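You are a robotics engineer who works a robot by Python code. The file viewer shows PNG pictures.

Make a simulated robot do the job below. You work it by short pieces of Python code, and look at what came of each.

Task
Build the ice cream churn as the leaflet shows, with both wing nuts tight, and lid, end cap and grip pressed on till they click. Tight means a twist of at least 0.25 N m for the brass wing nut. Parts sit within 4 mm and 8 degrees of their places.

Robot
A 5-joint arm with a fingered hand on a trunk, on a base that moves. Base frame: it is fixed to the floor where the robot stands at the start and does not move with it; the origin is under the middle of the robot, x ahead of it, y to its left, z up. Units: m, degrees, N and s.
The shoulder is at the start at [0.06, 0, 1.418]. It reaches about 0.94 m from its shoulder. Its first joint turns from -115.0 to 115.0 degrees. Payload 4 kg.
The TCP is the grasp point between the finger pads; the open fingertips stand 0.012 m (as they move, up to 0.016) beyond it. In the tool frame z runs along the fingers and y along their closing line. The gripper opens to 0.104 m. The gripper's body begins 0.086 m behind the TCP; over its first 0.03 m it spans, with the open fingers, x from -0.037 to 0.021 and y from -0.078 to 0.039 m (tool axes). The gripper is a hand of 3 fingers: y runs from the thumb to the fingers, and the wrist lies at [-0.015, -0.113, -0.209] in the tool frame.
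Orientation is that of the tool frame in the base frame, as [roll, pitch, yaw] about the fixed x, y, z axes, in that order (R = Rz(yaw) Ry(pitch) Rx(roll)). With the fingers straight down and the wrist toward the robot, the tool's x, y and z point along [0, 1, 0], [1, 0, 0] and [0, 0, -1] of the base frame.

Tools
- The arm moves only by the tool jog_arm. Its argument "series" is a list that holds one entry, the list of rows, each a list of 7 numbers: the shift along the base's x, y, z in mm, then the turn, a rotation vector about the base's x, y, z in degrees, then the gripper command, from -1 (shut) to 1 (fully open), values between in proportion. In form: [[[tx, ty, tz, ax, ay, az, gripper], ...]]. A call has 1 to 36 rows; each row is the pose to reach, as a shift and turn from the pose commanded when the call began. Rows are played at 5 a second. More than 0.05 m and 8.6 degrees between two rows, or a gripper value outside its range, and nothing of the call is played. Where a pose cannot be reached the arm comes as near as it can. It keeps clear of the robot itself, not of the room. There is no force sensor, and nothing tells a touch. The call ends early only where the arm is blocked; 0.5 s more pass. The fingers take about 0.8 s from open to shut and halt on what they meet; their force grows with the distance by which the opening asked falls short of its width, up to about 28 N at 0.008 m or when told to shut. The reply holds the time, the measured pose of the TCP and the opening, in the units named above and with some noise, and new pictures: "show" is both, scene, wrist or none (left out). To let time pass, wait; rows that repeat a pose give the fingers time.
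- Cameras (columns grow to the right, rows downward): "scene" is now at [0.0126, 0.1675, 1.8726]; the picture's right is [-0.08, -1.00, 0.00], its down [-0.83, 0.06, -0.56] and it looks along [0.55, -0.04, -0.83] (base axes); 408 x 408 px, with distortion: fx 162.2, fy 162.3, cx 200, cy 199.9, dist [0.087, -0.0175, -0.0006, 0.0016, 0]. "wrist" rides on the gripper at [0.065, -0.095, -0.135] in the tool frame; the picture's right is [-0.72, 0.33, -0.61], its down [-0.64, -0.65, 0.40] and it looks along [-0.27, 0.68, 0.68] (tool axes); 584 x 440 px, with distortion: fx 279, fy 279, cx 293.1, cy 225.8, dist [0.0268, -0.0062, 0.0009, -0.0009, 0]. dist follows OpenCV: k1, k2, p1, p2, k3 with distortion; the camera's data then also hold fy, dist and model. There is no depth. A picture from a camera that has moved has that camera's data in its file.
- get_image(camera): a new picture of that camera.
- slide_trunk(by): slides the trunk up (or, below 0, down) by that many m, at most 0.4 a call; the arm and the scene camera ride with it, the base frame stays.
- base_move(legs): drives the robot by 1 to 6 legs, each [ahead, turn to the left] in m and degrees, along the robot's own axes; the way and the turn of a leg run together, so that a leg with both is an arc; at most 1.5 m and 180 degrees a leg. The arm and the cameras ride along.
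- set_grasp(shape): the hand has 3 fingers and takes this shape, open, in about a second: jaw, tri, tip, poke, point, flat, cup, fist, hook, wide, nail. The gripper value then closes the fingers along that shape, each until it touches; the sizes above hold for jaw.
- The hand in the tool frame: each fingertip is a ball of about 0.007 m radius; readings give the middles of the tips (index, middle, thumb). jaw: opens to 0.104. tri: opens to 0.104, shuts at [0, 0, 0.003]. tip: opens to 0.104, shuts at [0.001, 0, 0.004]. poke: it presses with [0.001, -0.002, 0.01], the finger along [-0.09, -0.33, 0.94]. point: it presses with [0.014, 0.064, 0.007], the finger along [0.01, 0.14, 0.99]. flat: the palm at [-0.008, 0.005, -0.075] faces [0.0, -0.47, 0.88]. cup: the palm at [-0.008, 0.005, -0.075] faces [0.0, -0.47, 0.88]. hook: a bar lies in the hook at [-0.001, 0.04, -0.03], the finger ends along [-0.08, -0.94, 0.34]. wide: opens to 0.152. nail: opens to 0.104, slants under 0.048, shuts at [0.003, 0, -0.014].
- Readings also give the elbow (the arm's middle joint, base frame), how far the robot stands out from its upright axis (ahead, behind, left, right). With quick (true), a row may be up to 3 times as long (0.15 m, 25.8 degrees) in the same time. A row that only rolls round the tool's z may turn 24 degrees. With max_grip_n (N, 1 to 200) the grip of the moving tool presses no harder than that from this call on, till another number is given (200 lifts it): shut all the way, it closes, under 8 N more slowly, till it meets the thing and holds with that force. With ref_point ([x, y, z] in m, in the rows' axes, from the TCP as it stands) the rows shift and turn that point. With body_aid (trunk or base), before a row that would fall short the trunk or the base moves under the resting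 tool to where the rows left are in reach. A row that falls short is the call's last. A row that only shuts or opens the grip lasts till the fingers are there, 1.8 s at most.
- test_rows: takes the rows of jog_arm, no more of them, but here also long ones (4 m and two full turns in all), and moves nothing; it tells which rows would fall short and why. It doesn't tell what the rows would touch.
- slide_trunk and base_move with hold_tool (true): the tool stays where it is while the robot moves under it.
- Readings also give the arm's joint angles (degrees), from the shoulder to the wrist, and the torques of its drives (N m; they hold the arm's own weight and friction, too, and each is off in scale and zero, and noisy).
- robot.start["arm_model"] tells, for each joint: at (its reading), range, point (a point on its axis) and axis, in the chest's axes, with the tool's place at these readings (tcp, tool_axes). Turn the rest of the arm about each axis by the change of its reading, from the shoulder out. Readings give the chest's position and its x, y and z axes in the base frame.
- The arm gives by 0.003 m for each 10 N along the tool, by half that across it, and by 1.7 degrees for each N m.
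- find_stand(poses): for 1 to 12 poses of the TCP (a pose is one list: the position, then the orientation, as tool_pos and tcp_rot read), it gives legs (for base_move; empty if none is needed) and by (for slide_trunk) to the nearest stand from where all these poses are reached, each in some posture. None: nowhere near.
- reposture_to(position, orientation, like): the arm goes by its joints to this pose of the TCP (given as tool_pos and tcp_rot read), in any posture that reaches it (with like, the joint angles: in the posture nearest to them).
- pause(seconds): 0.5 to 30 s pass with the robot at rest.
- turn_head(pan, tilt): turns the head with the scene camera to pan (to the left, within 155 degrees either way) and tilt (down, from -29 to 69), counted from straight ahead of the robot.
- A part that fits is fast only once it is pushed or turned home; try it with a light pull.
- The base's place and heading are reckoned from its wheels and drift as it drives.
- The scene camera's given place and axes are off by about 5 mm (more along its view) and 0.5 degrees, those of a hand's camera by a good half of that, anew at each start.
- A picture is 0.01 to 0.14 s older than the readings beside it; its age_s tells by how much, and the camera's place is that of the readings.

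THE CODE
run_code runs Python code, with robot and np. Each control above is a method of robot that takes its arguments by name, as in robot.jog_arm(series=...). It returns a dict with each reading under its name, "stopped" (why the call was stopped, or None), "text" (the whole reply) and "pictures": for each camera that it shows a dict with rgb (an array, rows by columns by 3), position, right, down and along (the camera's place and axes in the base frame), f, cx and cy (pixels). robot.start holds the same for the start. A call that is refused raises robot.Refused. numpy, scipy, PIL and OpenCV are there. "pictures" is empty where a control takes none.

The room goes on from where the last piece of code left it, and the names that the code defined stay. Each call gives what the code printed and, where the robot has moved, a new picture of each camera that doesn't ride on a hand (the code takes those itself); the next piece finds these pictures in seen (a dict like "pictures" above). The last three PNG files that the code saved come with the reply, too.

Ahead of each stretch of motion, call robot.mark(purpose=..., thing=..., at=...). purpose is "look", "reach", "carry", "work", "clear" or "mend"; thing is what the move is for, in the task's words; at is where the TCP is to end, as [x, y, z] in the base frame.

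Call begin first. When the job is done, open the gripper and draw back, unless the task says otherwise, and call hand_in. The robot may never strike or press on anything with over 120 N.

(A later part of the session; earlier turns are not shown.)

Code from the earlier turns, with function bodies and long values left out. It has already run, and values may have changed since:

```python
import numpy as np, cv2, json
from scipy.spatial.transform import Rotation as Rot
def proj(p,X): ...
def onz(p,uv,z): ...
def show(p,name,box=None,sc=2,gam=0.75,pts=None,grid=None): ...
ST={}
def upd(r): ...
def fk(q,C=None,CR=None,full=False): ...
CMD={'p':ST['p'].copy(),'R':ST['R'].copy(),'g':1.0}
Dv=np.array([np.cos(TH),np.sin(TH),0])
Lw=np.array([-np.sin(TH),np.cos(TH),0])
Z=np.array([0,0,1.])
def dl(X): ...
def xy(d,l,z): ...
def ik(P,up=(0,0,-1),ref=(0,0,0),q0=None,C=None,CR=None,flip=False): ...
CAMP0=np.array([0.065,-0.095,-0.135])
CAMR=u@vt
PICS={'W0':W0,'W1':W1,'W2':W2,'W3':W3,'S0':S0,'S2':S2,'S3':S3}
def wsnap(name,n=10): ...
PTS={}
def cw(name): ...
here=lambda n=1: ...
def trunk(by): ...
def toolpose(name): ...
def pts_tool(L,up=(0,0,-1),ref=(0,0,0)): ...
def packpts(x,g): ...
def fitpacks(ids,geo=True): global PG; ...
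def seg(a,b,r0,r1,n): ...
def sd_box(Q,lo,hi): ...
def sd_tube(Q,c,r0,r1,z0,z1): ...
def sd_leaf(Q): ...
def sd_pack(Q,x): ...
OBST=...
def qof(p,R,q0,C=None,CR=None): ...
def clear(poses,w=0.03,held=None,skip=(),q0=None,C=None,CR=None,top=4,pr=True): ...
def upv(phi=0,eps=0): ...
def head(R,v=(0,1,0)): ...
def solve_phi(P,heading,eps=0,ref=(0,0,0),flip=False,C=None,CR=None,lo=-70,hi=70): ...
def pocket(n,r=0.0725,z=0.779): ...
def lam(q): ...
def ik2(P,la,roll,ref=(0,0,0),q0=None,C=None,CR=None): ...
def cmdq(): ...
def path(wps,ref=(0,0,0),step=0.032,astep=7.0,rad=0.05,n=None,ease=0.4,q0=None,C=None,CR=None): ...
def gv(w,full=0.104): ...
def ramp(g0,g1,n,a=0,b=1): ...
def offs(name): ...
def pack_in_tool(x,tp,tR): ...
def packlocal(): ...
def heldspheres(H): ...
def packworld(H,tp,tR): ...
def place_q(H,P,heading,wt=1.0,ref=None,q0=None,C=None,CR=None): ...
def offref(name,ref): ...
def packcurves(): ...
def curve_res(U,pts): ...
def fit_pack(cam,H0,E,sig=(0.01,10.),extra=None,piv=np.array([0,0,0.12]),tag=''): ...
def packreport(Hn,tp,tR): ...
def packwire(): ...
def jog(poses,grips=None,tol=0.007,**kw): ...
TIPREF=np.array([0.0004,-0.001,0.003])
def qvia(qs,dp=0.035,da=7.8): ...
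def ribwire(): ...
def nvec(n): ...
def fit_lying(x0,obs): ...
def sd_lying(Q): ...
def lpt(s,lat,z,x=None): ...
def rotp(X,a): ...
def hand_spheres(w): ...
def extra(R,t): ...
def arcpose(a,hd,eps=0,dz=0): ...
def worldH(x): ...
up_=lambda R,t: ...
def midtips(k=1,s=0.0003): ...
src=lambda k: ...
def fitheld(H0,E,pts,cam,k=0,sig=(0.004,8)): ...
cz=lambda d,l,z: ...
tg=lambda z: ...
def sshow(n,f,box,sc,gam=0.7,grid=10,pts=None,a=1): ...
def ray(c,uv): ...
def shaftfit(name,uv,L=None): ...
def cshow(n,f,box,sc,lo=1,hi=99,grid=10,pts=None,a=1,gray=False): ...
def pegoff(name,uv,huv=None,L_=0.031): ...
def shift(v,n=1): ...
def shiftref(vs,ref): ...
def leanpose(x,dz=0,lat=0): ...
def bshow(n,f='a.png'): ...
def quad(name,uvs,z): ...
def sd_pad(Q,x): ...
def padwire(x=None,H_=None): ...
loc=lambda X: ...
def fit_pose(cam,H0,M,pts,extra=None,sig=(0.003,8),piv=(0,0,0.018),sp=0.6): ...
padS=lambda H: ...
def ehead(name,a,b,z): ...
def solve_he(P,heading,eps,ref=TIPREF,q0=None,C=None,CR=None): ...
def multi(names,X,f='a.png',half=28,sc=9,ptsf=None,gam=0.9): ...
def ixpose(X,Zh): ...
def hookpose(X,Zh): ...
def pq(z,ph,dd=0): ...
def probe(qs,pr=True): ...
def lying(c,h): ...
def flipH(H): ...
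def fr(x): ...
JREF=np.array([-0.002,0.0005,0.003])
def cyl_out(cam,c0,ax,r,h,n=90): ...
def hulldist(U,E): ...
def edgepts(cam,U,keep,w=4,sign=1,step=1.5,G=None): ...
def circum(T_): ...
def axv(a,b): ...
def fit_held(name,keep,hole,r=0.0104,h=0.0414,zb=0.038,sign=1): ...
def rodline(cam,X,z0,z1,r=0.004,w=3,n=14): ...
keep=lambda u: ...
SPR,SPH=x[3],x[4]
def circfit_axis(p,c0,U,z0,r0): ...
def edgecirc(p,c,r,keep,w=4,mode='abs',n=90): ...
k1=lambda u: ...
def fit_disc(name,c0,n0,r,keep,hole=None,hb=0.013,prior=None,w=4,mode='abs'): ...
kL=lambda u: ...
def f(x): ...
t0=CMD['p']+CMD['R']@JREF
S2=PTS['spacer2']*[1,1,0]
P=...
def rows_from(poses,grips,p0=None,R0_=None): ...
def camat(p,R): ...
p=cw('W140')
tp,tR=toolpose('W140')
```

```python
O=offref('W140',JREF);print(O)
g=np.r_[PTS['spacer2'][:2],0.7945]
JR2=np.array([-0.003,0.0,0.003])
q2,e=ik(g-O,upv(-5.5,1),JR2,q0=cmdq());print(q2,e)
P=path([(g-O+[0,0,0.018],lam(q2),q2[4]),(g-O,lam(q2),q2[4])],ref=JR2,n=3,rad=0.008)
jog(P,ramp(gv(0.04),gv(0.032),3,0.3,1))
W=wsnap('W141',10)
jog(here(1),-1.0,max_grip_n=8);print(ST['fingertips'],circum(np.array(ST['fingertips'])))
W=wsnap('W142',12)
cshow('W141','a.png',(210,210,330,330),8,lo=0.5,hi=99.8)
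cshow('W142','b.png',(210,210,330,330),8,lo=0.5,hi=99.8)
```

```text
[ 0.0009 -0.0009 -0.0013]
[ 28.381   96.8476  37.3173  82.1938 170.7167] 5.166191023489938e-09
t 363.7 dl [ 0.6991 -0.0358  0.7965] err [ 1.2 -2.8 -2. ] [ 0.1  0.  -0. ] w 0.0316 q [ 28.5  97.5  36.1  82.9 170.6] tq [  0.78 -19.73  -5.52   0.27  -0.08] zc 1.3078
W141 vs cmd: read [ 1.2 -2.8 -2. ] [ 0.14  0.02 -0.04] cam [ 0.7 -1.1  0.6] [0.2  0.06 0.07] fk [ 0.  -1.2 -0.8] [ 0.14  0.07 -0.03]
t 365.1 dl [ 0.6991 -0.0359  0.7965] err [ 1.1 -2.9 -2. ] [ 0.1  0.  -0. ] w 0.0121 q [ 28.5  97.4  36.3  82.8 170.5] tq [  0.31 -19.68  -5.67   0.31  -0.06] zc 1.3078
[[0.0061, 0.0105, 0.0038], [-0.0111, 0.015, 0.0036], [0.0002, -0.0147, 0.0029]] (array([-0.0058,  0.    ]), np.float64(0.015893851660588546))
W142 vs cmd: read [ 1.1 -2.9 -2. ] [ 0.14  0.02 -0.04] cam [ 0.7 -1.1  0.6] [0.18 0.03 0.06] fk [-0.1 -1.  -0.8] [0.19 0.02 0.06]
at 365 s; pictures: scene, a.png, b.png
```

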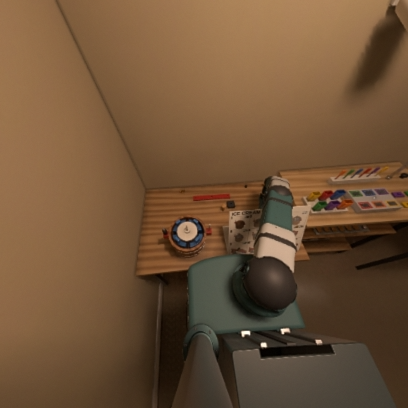

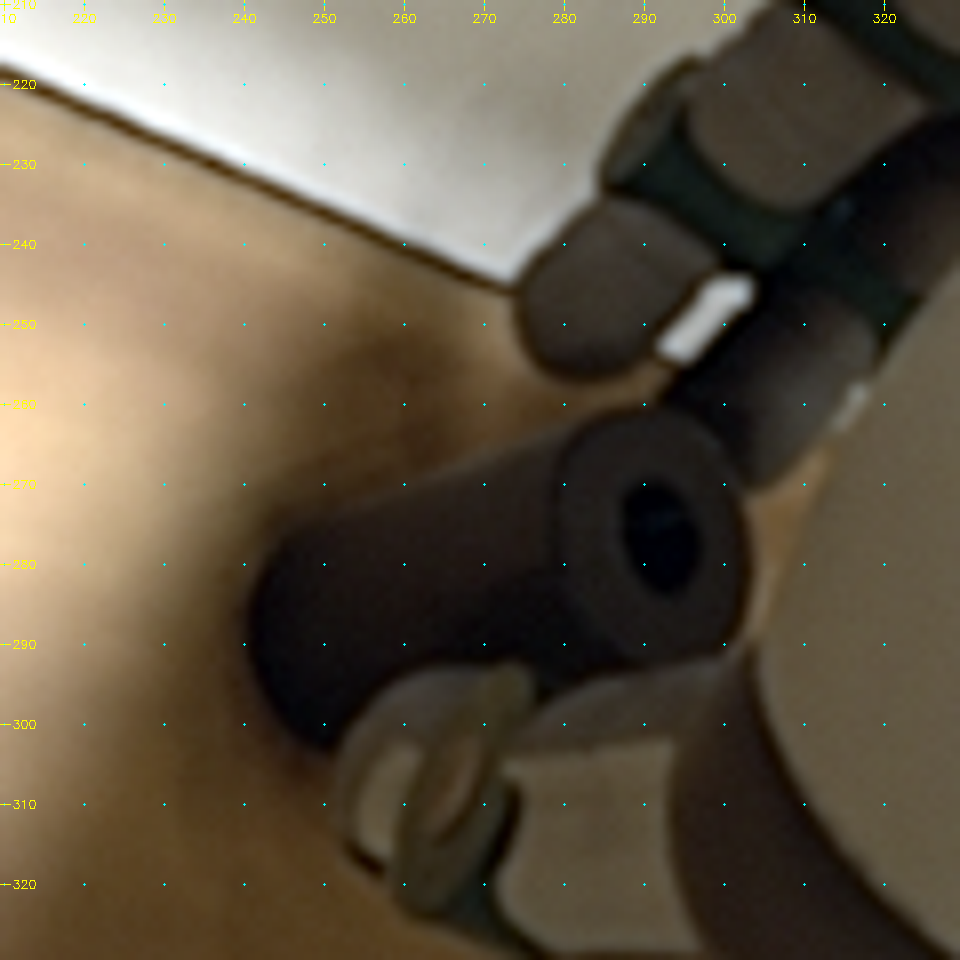

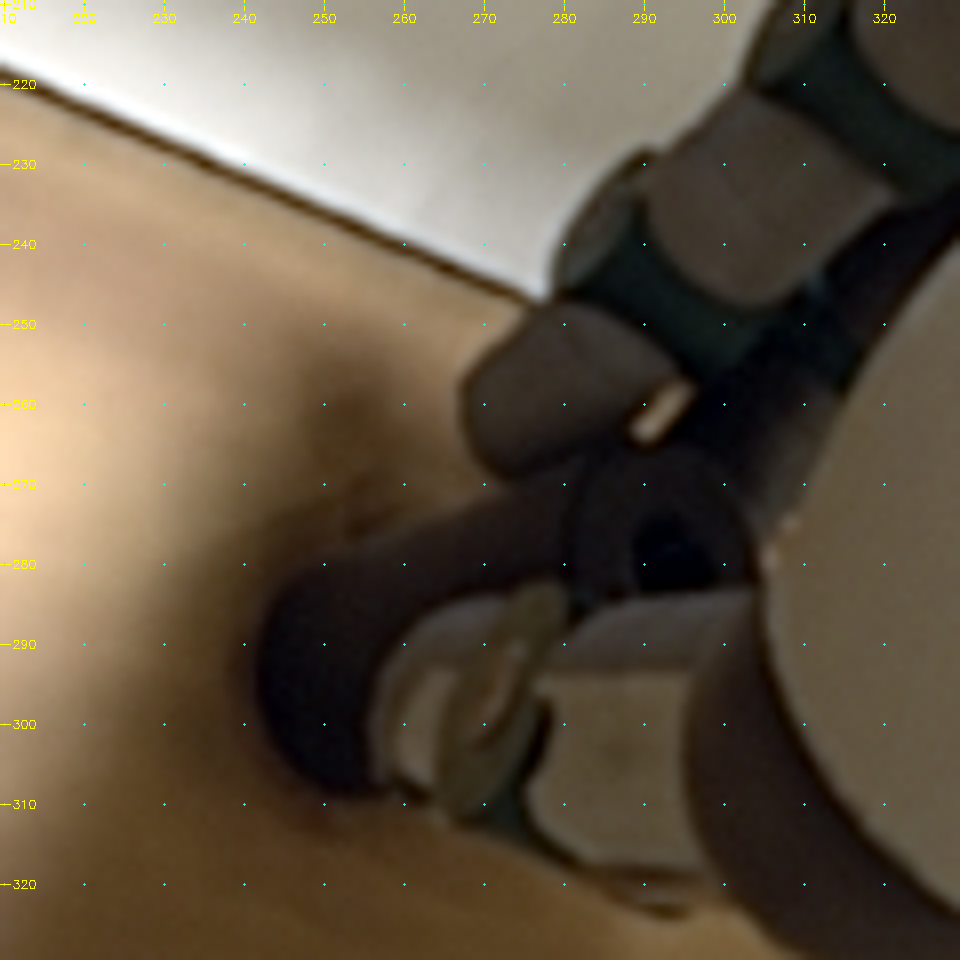

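```python
OBST.pop('spacer2',None)
SR=PTS['studRtop'].copy();SR[2]=0.9823
SB=np.array([-0.003,0.0,0.036]);spS=np.array([[-0.004,0,z,0.011] for z in(0.0,0.013,0.026)])
robot.mark(purpose='carry',thing='spacer',at=list(map(float,[SR[0],SR[1],0.95])))
trunk(0.08)
c=CMD['p']+CMD['R']@SB
q=cmdq()
P=path([(c+[0,0,0.07]+0.02*Dv+0.04*Lw,None,None),(xy(0.715,0.20,1.0),None,None),(xy(0.655,0.345,1.015),None,None),(SR+[0,0,0.028]+0.045*nvec(55),None,None)],ref=SB,rad=0.07,step=0.036)
print(len(P));cl=clear(P,0.015,held=spS,top=5,skip=('table',));t=robot.test_rows(series=[rows_from(P,1)])['text'];print(t[:150])
if cl>0.015 and t.startswith('every'):
    jog(P,-1.0);print(ST['fingertips'],circum(np.array(ST['fingertips'])))
    W=wsnap('W143',16)
    cshow('W143','a.png',(170,210,350,380),6,lo=0.5,hi=99.8,pts=proj(cw('W143'),[SR,[SR[0],SR[1],0.911]]))
    show(PICS['W143'],'w.png',sc=2,gam=0.7)
```

```text
trunk None [0.2538 0.166  1.3872] err [ 0.8 -2.1 -2.9] t 366.7
14
clear: [('leaflet', 38, 0, [-0.006, 0.014, -0.1]), ('studR', 44, 13, [-0.004, 0.0, 0.026]), ('lid', 67, 13, [-0.004, 0.0, 0.026]), ('pack2', 73, 12, [-0.004, 0.0, 0.026]), ('shaft', 74, 13, [-0.004, 0.0, 0.026])]
every row is in reach
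fingertips at the last pose, as now bent (base frame): [[0.659, 0.17, 1.039], [0.652, 0.185, 1.041], [0.683, 0.181, 1.041]]
t 369.9 dl [0.6022 0.3385 1.0444] err [-0.4 -1.9 -1.4] [-0.1  0.1 -0.2] w 0.0119 q [-21.6  52.1 104.3  60.1 170.7] tq [  0.87 -15.51  -3.84   0.39  -0.08] zc 1.3871
[[0.0059, 0.01, 0.0043], [-0.0111, 0.015, 0.0036], [0.0002, -0.0147, 0.0029]] (array([-0.0063, -0.0002]), np.float64(0.01591644998531452))
W143 vs cmd: read [-0.4 -1.9 -1.4] [-0.09  0.1  -0.19] cam [-0.4 -0.4 -0.9] [-0.08  0.18 -0.05] fk [-0.9 -0.3 -1.1] [-0.09  0.14 -0.15]
at 370 s; pictures: scene, a.png, w.png
```

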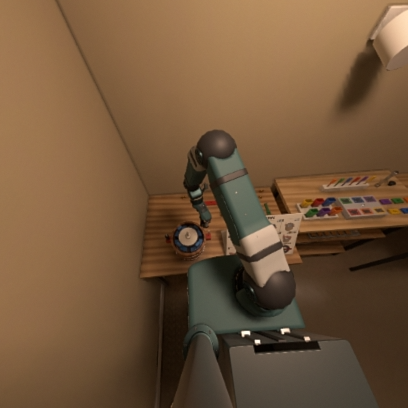

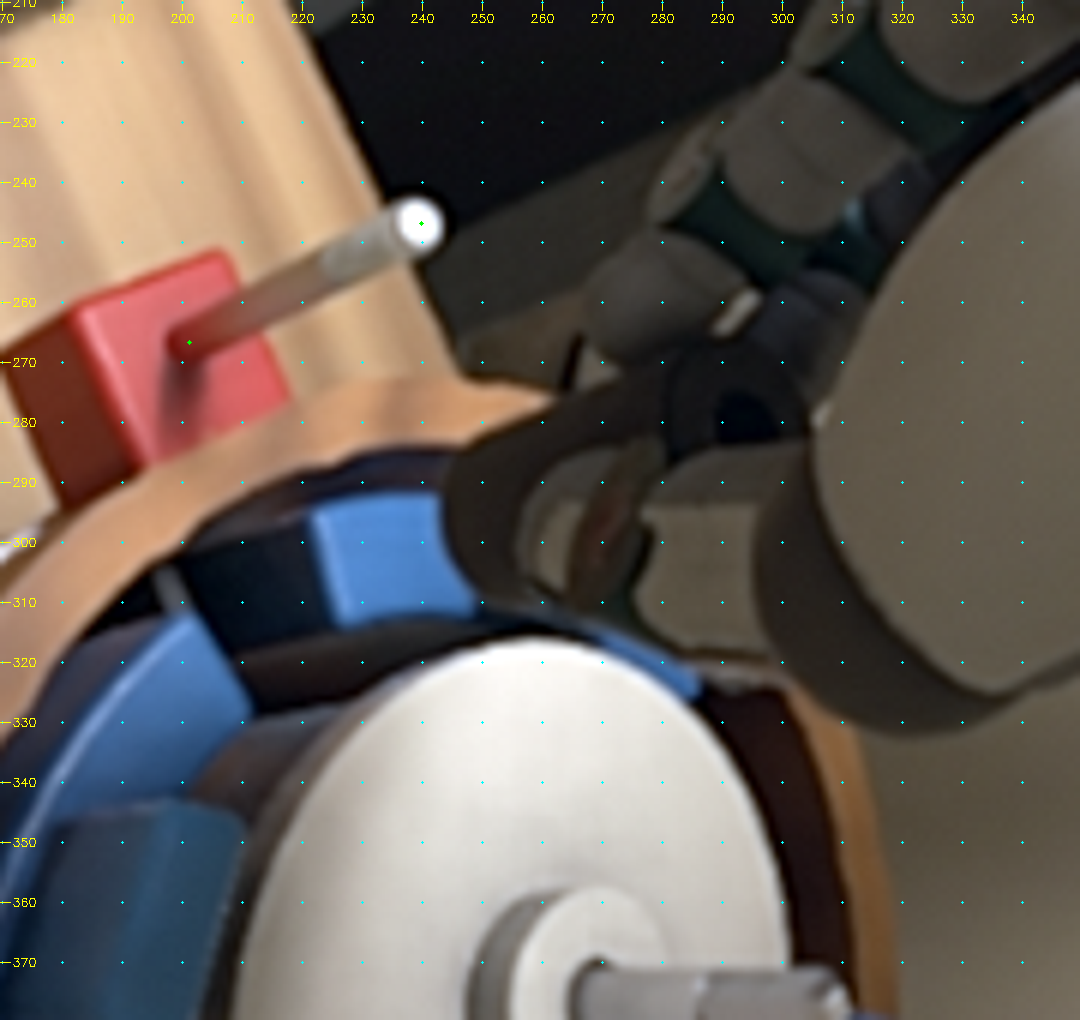

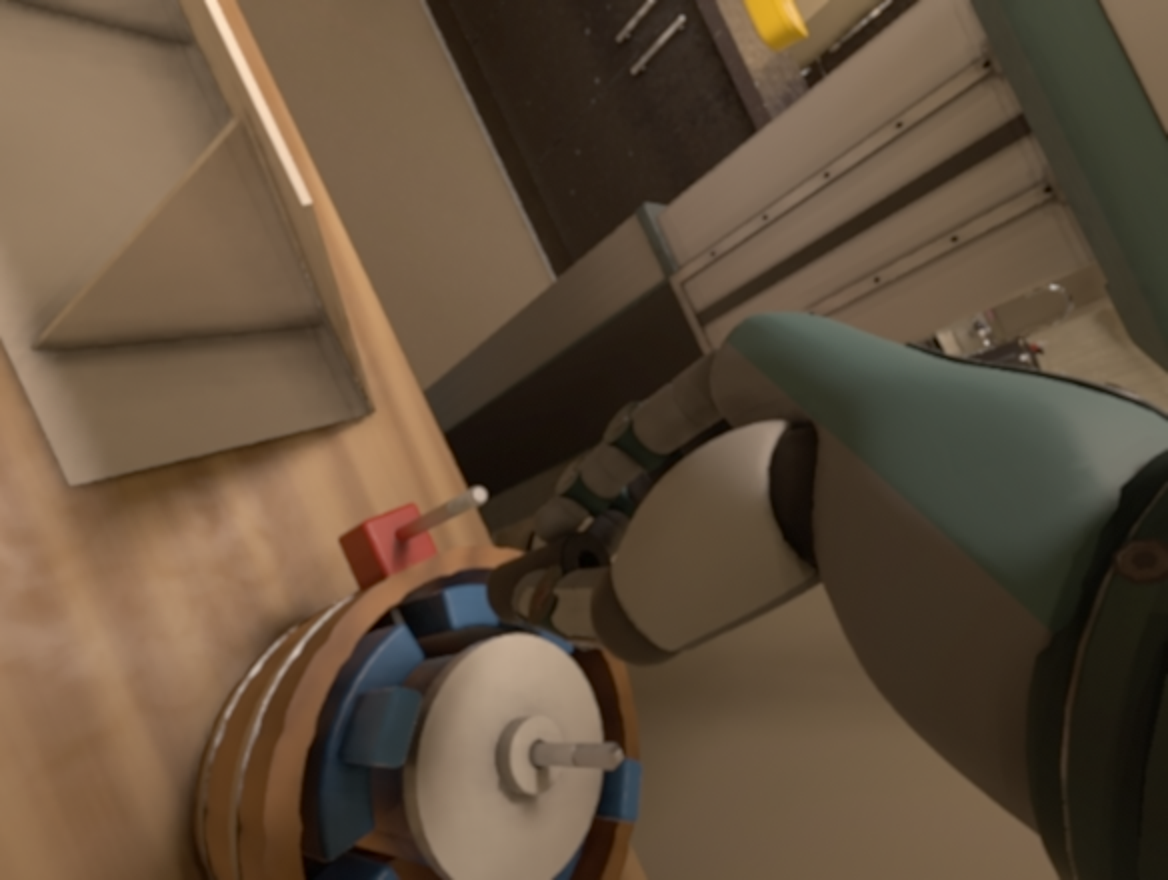

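```python
kp=lambda u:(u[0]<250 and u[1]<309) or (u[0]<268 and u[1]<285)
b,u,U,E=fit_held('W143',kp,(293.5,279.8),r=SPR,h=SPH-0.0004)
b2,u2,U2,E2=fit_held('W142',lambda u:(u[0]<255) or (u[0]<268 and u[1]<285),(293.3,279.5),r=SPR,h=SPH-0.0004)
cshow('W143','a.png',(230,255,320,320),12,lo=0.5,hi=90,pts=U)
O=offref('W143',b);X1=onz(cw('W143'),(239.7,247.3),0.9823);print(dl(X1),dl(SR),O)
for uu in (u,):
    q1,e=ik(SR+[0,0,0.02]-O,uu,b,q0=cmdq());print(q1,e,np.degrees(dl(fk(q1)[1]@uu)))
```

```text
held [-0.0063 -0.0002] [-0.0063 -0.0002  3.5644 -1.2065  0.0343] bottom [-0.0041 -0.0009  0.0378] med 0.36 33
held [-0.0058  0.    ] [-0.0058 -0.      5.222  -1.9808  0.0345] bottom [-0.0027 -0.0012  0.0378] med 0.33 40
[0.5741 0.31   0.9823] [0.5738 0.3096 0.9823] [-0.0005 -0.0005 -0.0009]
[-17.1826  51.1749 109.6432  57.5092 172.    ] 0.024306715396264215 [ 0.3863 -1.3379 57.2788]
at 370 s; pictures: a.png
```

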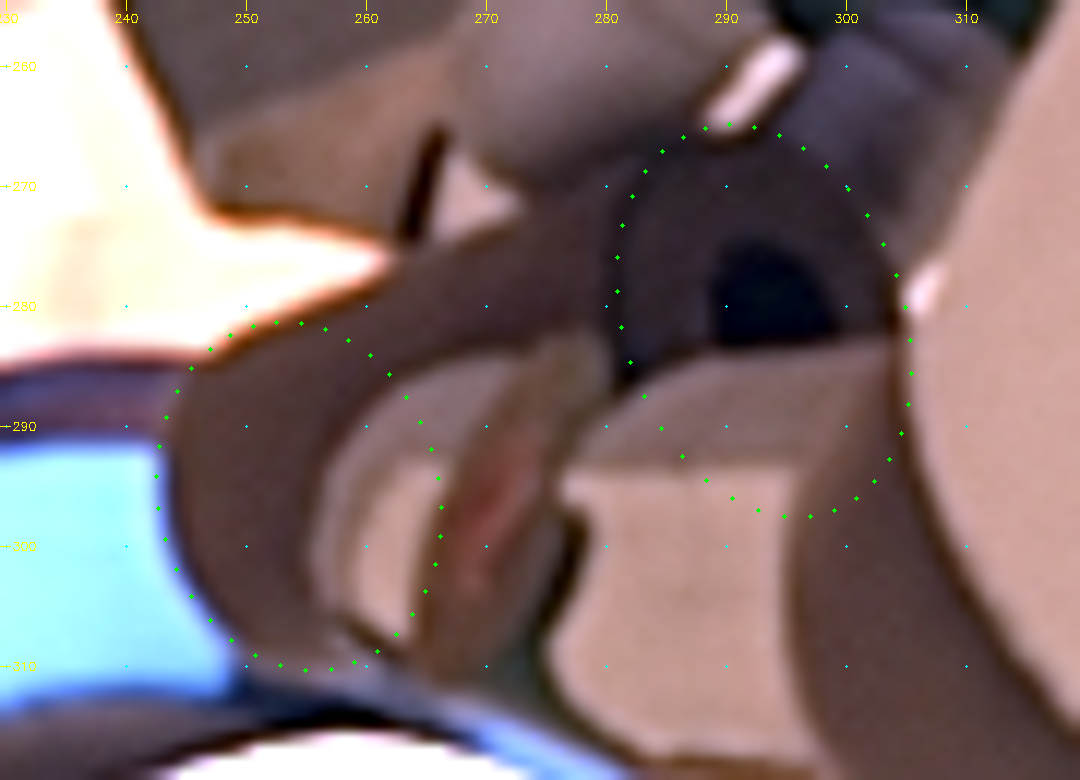

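```python
SR=0.5*(SR+X1)
P=path([(SR+[0,0,0.022]-O+0.008*nvec(55),-37.8,171.4),(SR+[0,0,0.010]-O,-37.8,171.4)],ref=b,rad=0.01,n=4)
jog(P,-1.0);print(ST['fingertips'])
W=wsnap('W144',16)
b,u,U,E=fit_held('W144',lambda u:(u[0]<256 and not(u[0]<250 and 294<u[1]<306)) or (u[0]<268 and u[1]<285),(293.6,280),r=SPR,h=SPH-0.0004)
tp,tR=toolpose('W144');bw=tp+tR@b;print(dl(bw),np.degrees(dl(tR@u)))
o2,l2=rodline(cw('W144'),SR,0.935,0.96);dep=np.cross(l2,Z);print('lat',(SR-bw)@l2+o2,'depth',(SR-bw)@dep,dl(l2))
cshow('W144','a.png',(190,240,320,340),8,lo=0.5,hi=97,pts=U)
```

```text
t 371.1 dl [0.5759 0.3019 1.0281] err [-1.  -1.  -2.4] [-0.2 -0.  -0. ] w 0.012 q [-17.2  52.8 109.3  55.7 171.7] tq [ -0.01 -15.63  -2.71   0.39  -0.02] zc 1.3871
[[0.0059, 0.01, 0.0043], [-0.0111, 0.015, 0.0036], [-0.0005, -0.0143, 0.0034]]
W144 vs cmd: read [-1.  -1.  -2.4] [-0.16 -0.01 -0.04] cam [-1.6 -0.9 -2.6] [-0.18  0.13 -0.06] fk [-0.1  0.4 -2.6] [-0.19 -0.01 -0.14]
held [-0.0062  0.0002] [-0.0063  0.0002  1.7735 -2.3831  0.0344] bottom [-0.0052 -0.0012  0.0382] med 0.41 27
[0.5727 0.3101 0.9903] [-0.3161 -3.7381 57.1728]
rod offs [ 1.6  1.6  1.6  1.6  1.6 -0.7 -0.7  1.6  1.7  1.7  1.7  1.7  1.7  1.6] w 7.8
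lat 0.0015309541127382193 depth -0.0012706528201490005 [-0.311  -0.9504  0.    ]
at 371 s; pictures: scene, a.png
```

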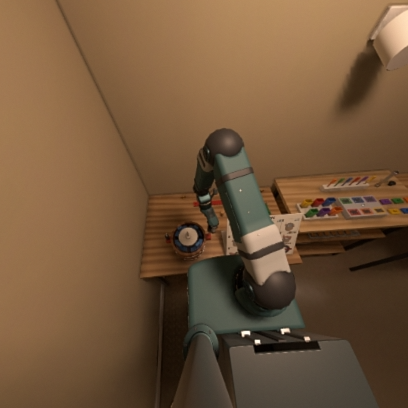

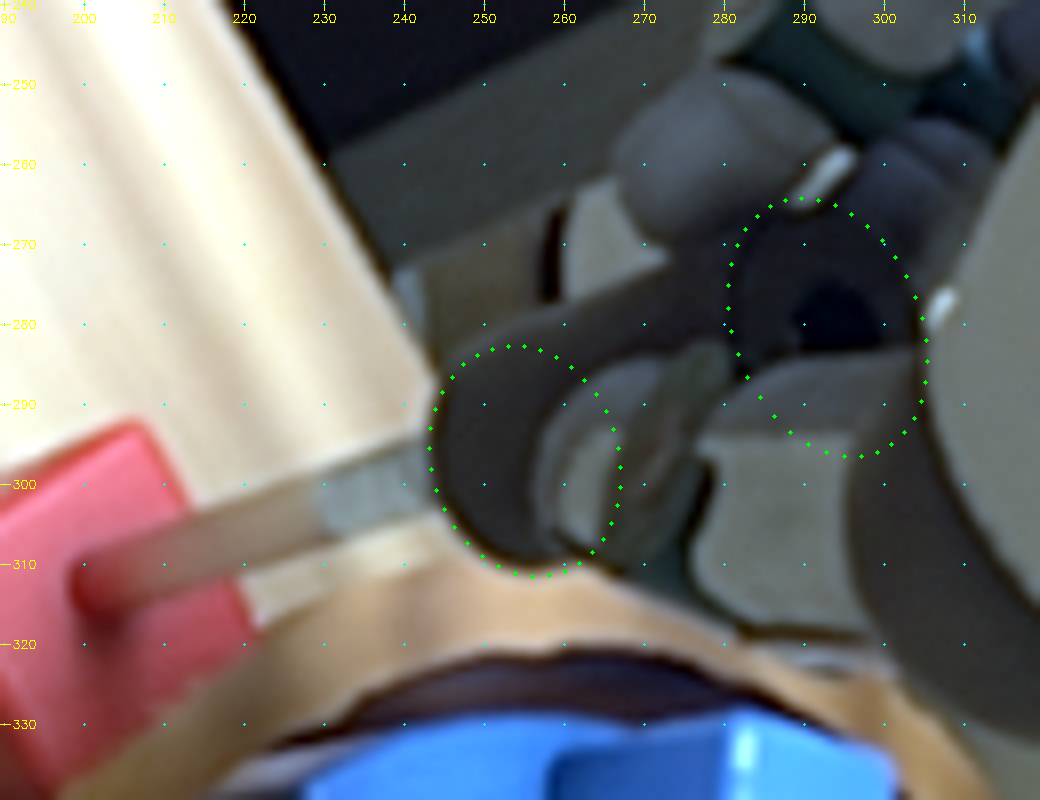

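```python
pa,pb=cw('W143'),cw('W144')
cshow('W143','a.png',(165,240,235,300),12,lo=0.5,hi=99,grid=5)
cshow('W144','b.png',(165,280,235,345),12,lo=0.5,hi=99,grid=5)
for ua,ub,z in(((201.5,267),(202.5,312.5),0.911),((206.7,250.5),(206.3,291.3),0.911),((223.5,255.5),(229,303),0.961)):
    A_,B_=onz(pa,ua,z),onz(pb,ub,z);print(dl(A_).round(4),dl(B_).round(4),'lat',((B_-A_)@l2).round(4),'dep',((B_-A_)@dep).round(4))
```

```text
[0.5736 0.3102 0.911 ] [0.5728 0.3087 0.911 ] lat 0.0017 dep 0.0003
[0.5603 0.2965 0.911 ] [0.5594 0.2945 0.911 ] lat 0.0022 dep 0.0003
[0.5778 0.3101 0.961 ] [0.5757 0.3072 0.961 ] lat 0.0034 dep 0.0011
at 371 s; pictures: a.png, b.png
```

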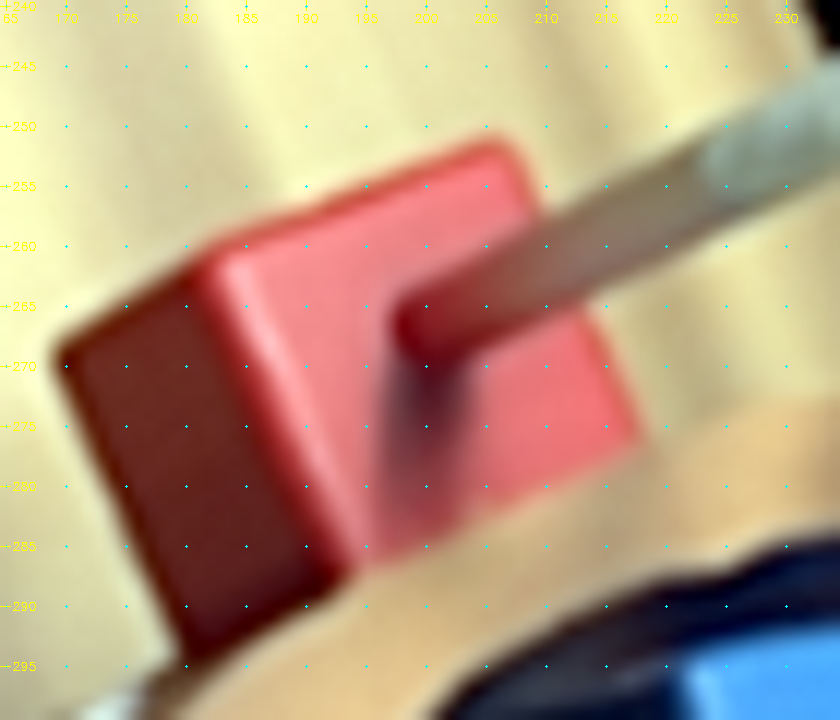

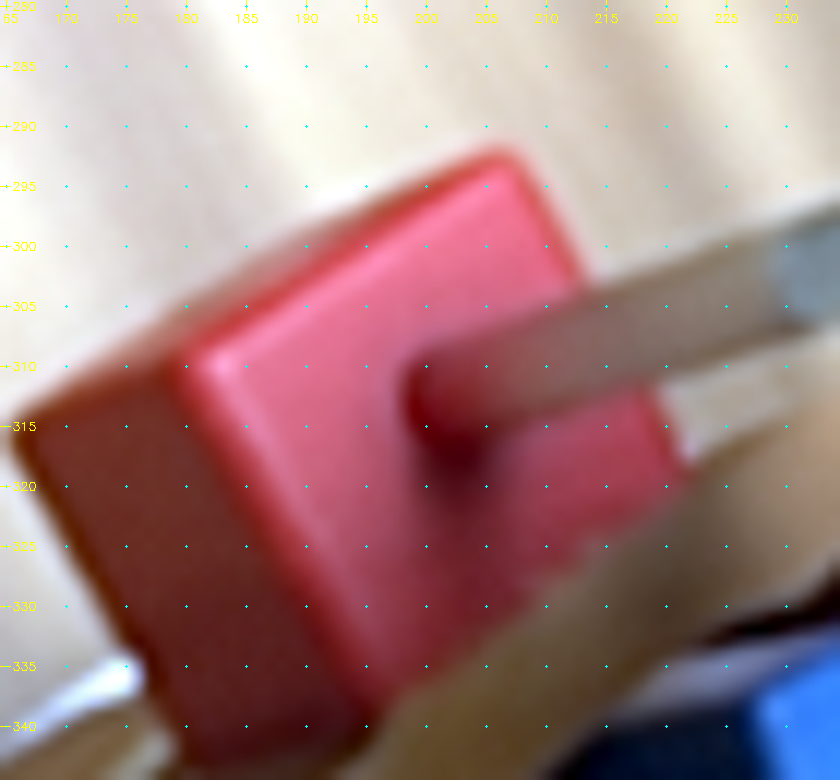

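```python
cv_=l2*0.0012-dep*0.0011
P=shiftref([cv_+[0,0,-0.003],cv_+[0,0,-0.007],cv_+[0,0,-0.011],cv_+[0,0,-0.014]],b)
jog(P,-1.0);print(ST['fingertips'])
W=wsnap('W145',10);tp,tR=toolpose('W145');print(dl(tp+tR@b))
cshow('W145','a.png',(190,240,320,340),8,lo=0.5,hi=97,pts=U)
```

```text
t 372.2 dl [0.5782 0.3015 1.0154] err [ 0.9 -0.4 -1.1] [0.  0.1 0.1] w 0.012 q [-16.8  54.9 108.2  54.8 171.4] tq [  0.55 -15.46  -2.92   0.21  -0.05] zc 1.3871
[[0.0059, 0.01, 0.0043], [-0.0118, 0.0143, 0.0039], [-0.0005, -0.0143, 0.0034]]
W145 vs cmd: read [ 0.9 -0.4 -1.1] [0.02 0.12 0.06] cam [-0.8 -0.1 -1.1] [-0.    0.26  0.08] fk [-0.2 -0.2 -1.8] [-0.01  0.1  -0.01]
[0.5738 0.3097 0.9779]
at 372 s; pictures: scene, a.png
```

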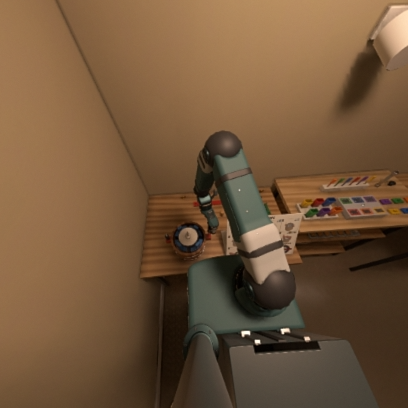

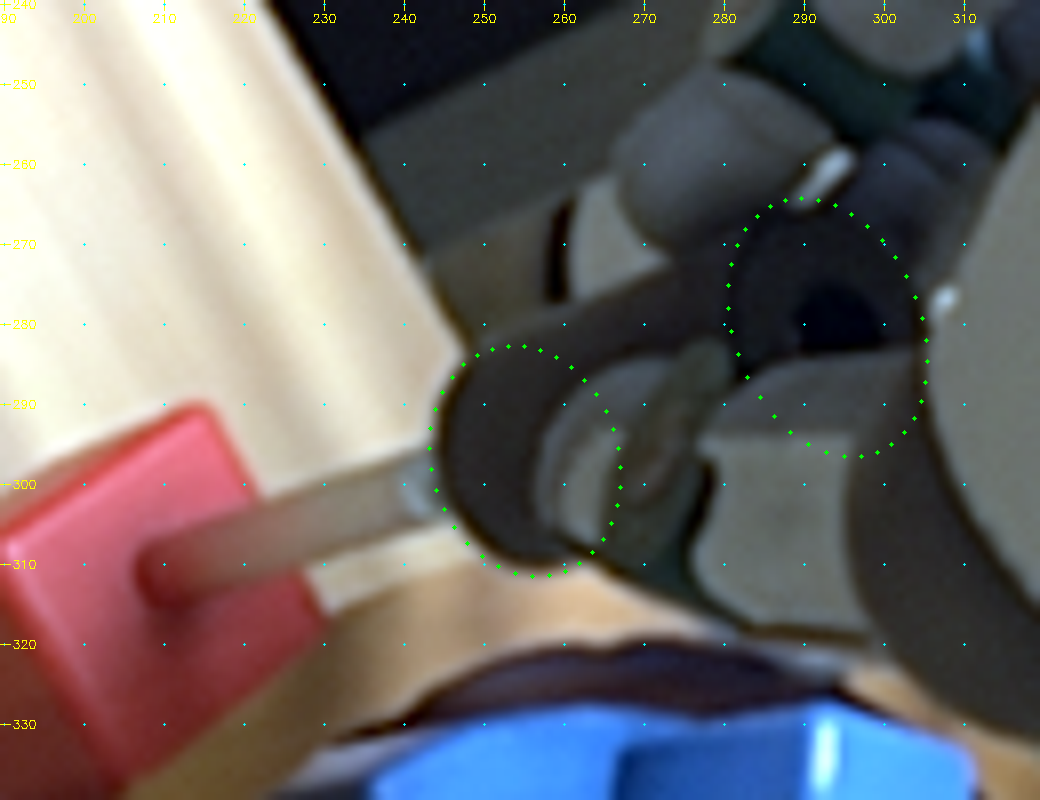

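```python
P=shiftref([[0,0,-0.003]+0.0001*Lw,[0,0,-0.007]+0.0003*Lw],b)
jog(P,-1.0);print(ST['fingertips'])
W=wsnap('W146',10);tp,tR=toolpose('W146');print(dl(tp+tR@b))
cshow('W146','a.png',(190,240,320,340),8,lo=0.5,hi=97,pts=U)
```

```text
t 373.1 dl [0.5776 0.3011 1.0073] err [ 0.1 -0.9 -2.2] [ 0.   0.1 -0. ] w 0.012 q [-16.8  56.  107.6  54.3 171.4] tq [  0.09 -15.45  -3.13   0.22  -0.02] zc 1.3871
[[0.0065, 0.0093, 0.0042], [-0.0118, 0.0143, 0.0039], [-0.0005, -0.0143, 0.0034]]
W146 vs cmd: read [ 0.1 -0.9 -2.2] [ 0.04  0.12 -0.01] cam [-0.1 -0.2 -0.9] [0.02 0.29 0.05] fk [-0.1 -0.5 -1.7] [ 0.01  0.1  -0.07]
[0.5745 0.3101 0.9711]
at 373 s; pictures: scene, a.png
```

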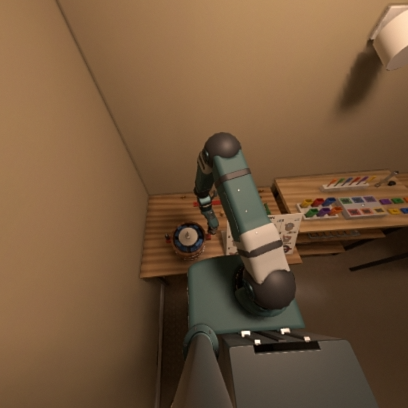

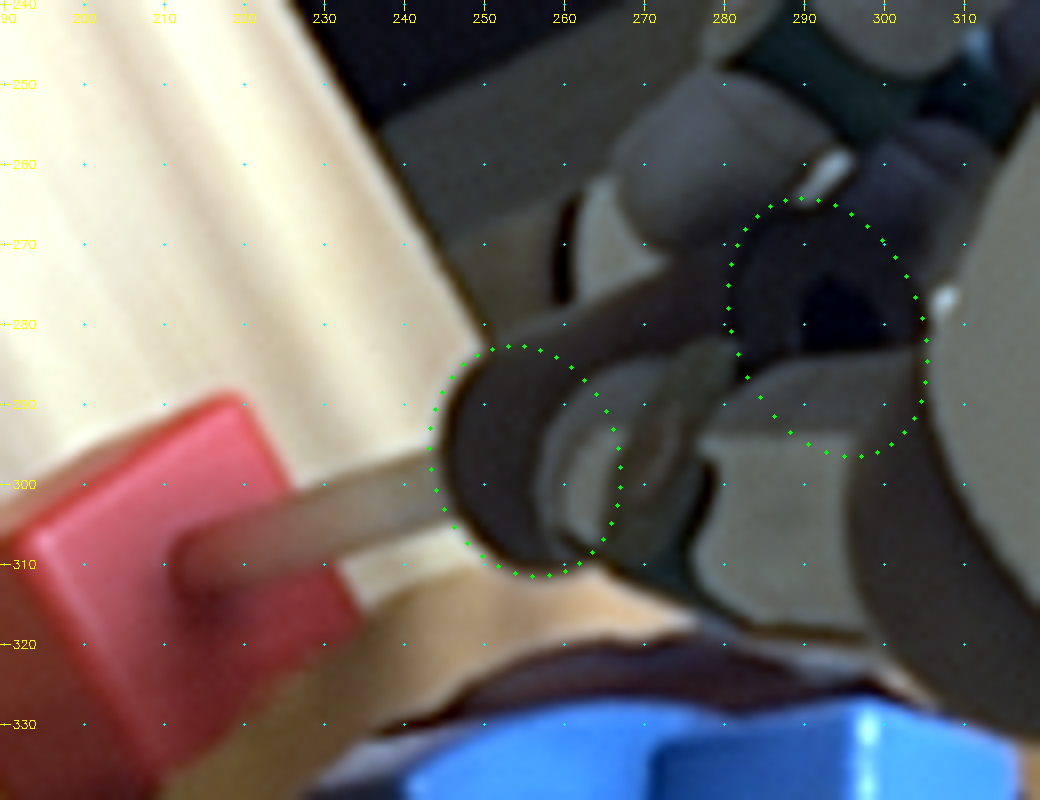

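```python
sh=0.0015*Lw-0.0005*Dv
P=shiftref([np.array([0,0,-z])+sh*min(1,z/0.028) for z in(0.008,0.019,0.032,0.045,0.054,0.058)],b)
clear(P,0.035,skip=('studR',))
jog(P,-1.0);print(ST['fingertips'])
W=wsnap('W147',8);tp,tR=toolpose('W147');print(dl(tp+tR@b))
cshow('W147','a.png',(190,230,330,340),7,lo=0.5,hi=97)
multi(['W7','W26','W31','W52','W54','W60'],PTS['brR'],'c.png',half=30,sc=8)
multi(['W52','W54','W59','W60','W139','W131'],xy(0.77,0.19,0.80),'b.png',half=50,sc=5)
```

```text
clear: [('lugs', 46, 5, [0.007, 0.03, -0.01]), ('bucket', 46, 5, [0.0, -0.03, -0.01]), ('pack2', 48, 5, [0.0, -0.03, -0.01]), ('lid', 53, 5, [0.0, -0.04, -0.035])]
t 374.5 dl [0.5771 0.3023 0.9502] err [-0.  -1.2 -1.3] [-0.2  0.2 -0.2] w 0.0119 q [-17.1  65.1 102.2  50.7 171.6] tq [  0.08 -16.95  -2.22   0.19  -0.04] zc 1.3871
[[0.0064, 0.0073, 0.0044], [-0.0112, 0.0143, 0.0035], [-0.0008, -0.0141, 0.002]]
W147 vs cmd: read [-0.  -1.2 -1.3] [-0.17  0.19 -0.18] cam [-0.4 -1.3 -0.6] [-0.09  0.31 -0.05] fk [-0.5 -0.6 -1.4] [-0.11  0.2  -0.21]
[0.574  0.3104 0.9133]
at 375 s; pictures: scene, a.png, c.png, b.png
```

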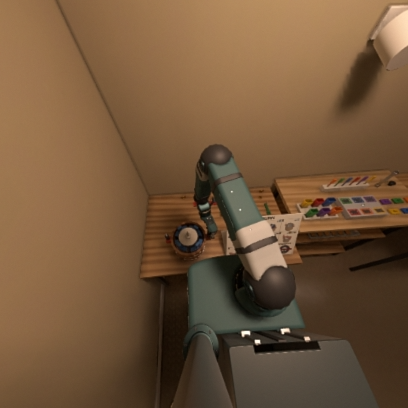

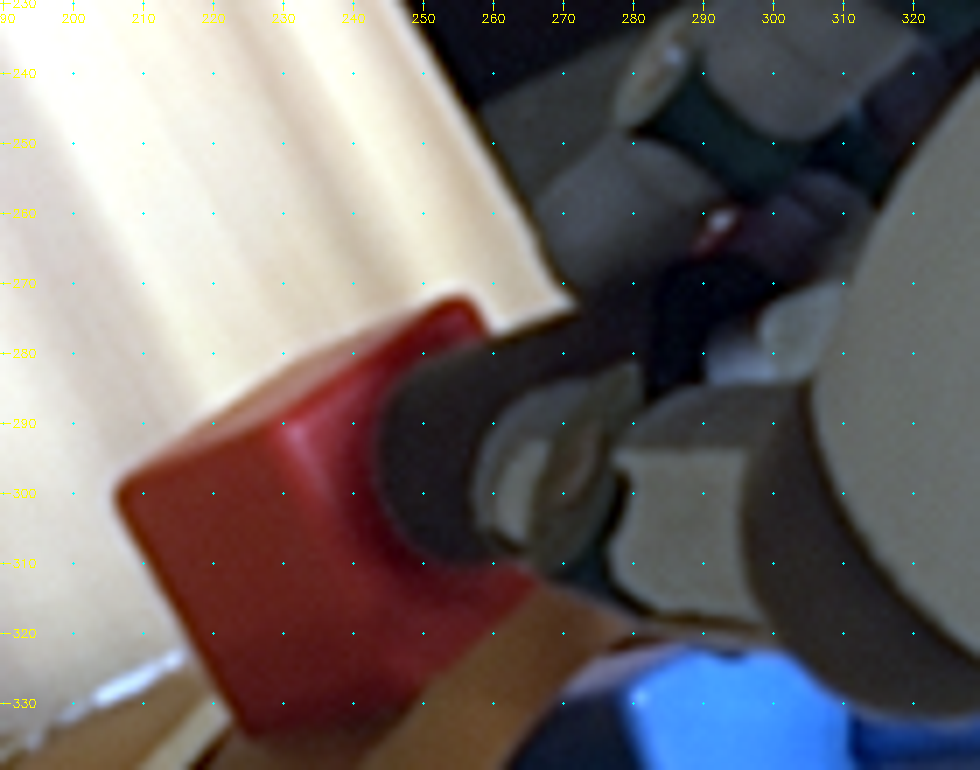

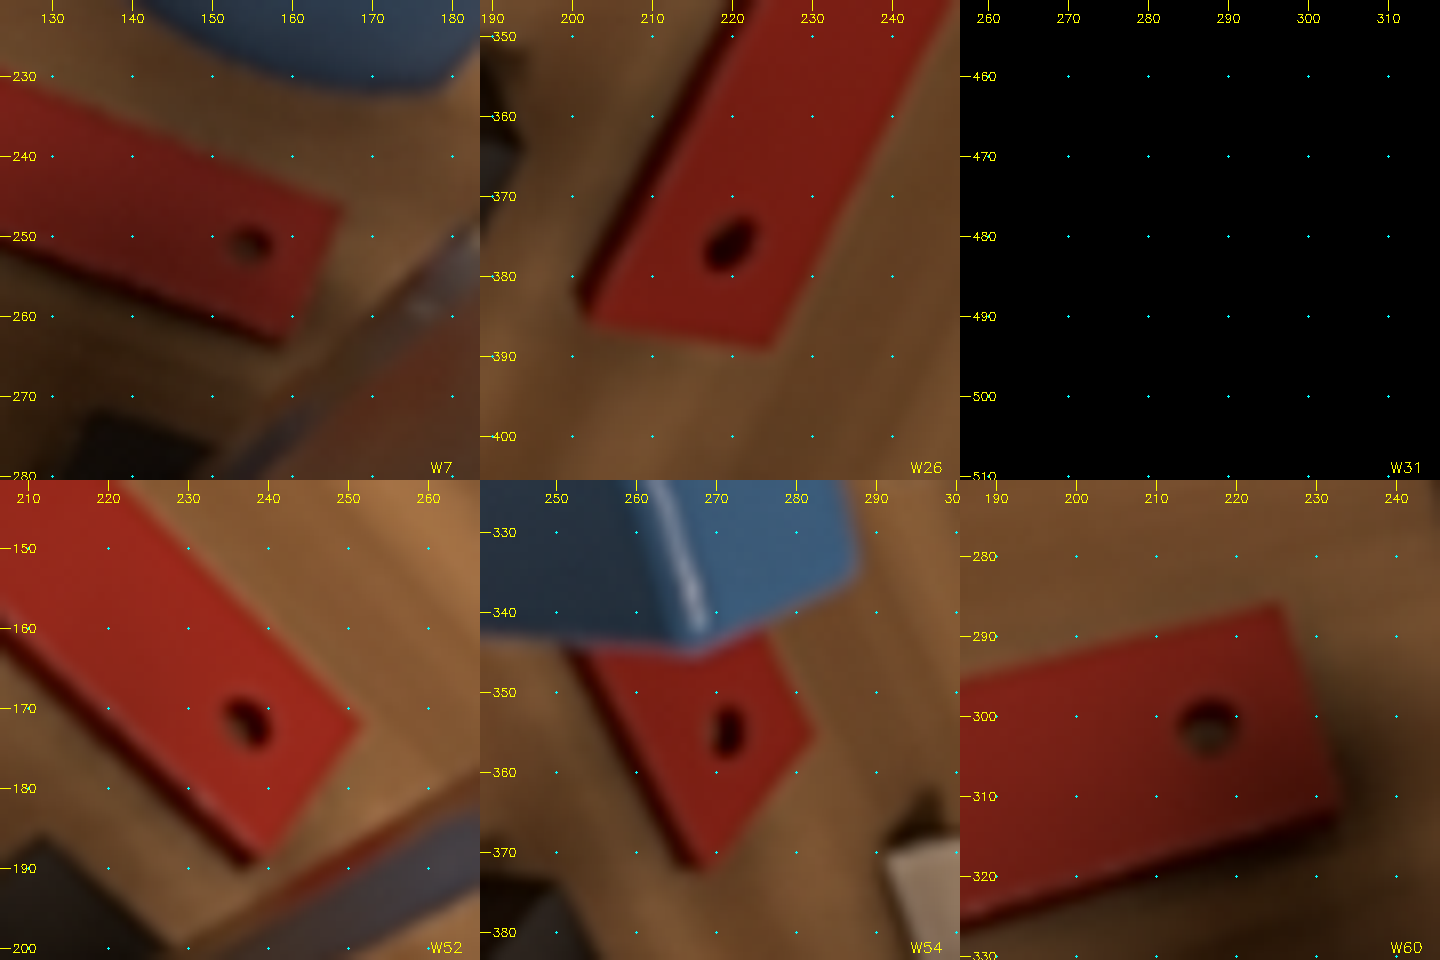

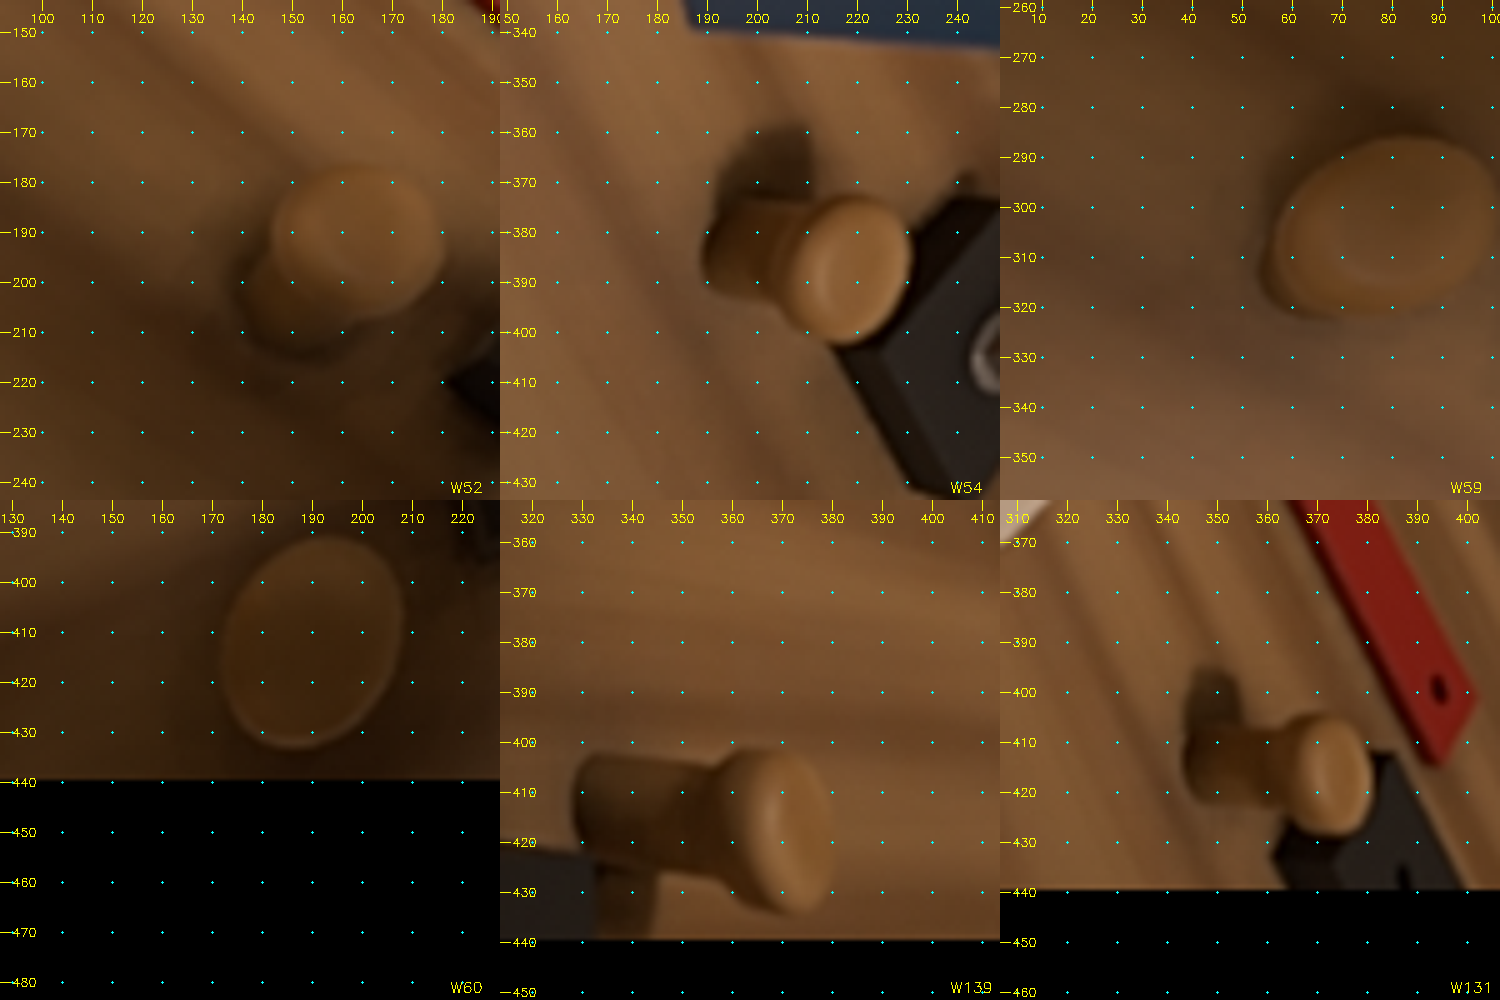

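```python
OBST['spacerR']=lambda Q:np.maximum(np.hypot(Q[:,0]-0.574,Q[:,1]-0.3098)-0.0105,Q[:,2]-0.954)
BR=0.5*(PTS['brL']+PTS['brR']);v=dl(PTS['brL']-PTS['brR']);hB=np.degrees(np.arctan2(v[1],v[0]));print(dl(BR),dl(PTS['brM']),hB,np.linalg.norm(v))
t0=CMD['p']+CMD['R']@JREF
O=np.array([0.0,-0.002,-0.002])
q1=solve_he(np.r_[BR[:2],0.805]-O,hB-90,0,TIPREF,q0=[0,92,62,-10,0]);print(q1,lam(q1),solve_he.e)
P=path([(t0+[0,0,0.058],-35,163),(xy(0.68,0.30,1.0),-10,105),(xy(0.82,0.26,0.93),20,40),(np.r_[BR[:2],0.85]-O,35,q1[4]+4),(np.r_[BR[:2],0.805]-O,lam(q1),q1[4])],ref=JREF,rad=0.05,step=0.04,astep=8.0,ease=0.15)
print(len(P));cl=clear(P,0.04,top=5);t=robot.test_rows(series=[rows_from(P,1)])['text'];print(t[:150])
if cl>0.008 and t.startswith('every'):
    robot.mark(purpose='clear',thing='spacer',at=list(map(float,t0+[0,0,0.06])))
    jog(here(1),gv(0.04),max_grip_n=200)
    robot.mark(purpose='reach',thing='bridge',at=list(map(float,np.r_[BR[:2],0.775])))
    jog(P,ramp(gv(0.04),gv(0.07),len(P),0.5,1))
    r=upd(robot.set_grasp(shape='tip'));CMD['g']=1.0
    W=wsnap('W148',16)
    show(PICS['W148'],'w.png',sc=2,gam=0.7,pts=proj(cw('W148'),[PTS['brM'],PTS['brL'],PTS['brR']]))
```

```text
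[0.8943 0.2442 0.7714] [0.8941 0.244  0.7717] 89.37466744277448 0.24004653314012578
[ -1.662   94.0176  61.4745 -12.5081   1.5224] 37.0159920848962 1.0036687800325185e-11
24
clear: [('studR', 23, 0, [0.0, -0.032, -0.01]), ('leaflet', 26, 6, [0.007, 0.033, -0.065]), ('spacerR', 32, 0, [0.007, 0.032, -0.01]), ('table', 47, 23, [-0.012, 0.032, -0.01]), ('lid', 59, 0, [0.0, -0.032, -0.01])]
every row is in reach
fingertips at the last pose, as now bent (base frame): [[0.937, 0.019, 0.804], [0.938, 0.001, 0.804], [0.914, 0.018, 0.806]]
t 375.7 dl [0.5774 0.3024 0.9506] err [ 0.3 -1.2 -0.9] [-0.2  0.1 -0.2] w 0.0406 q [-17.1  65.  102.3  50.6 171.6] tq [  0.43 -15.96  -2.19   0.34  -0.06] zc 1.3871
t 381.2 dl [0.8939 0.2472 0.8073] err [ 0.4 -1.  -2.7] [ 0.1 -0.1 -0.2] w 0.0689 q [ -1.9  94.3  61.4 -12.7   1.7] tq [ -0.07 -19.58  -4.77  -0.56  -0.08] zc 1.3871
W148 vs cmd: read [-0.1 -0.9 -2.7] [ 0.18 -0.05 -0.2 ] cam [ 1.4  0.1 -1.5] [ 0.18 -0.08 -0.08] fk [ 1.   0.1 -1.2] [ 0.14 -0.12 -0.2 ]
at 382 s; pictures: scene, w.png
```

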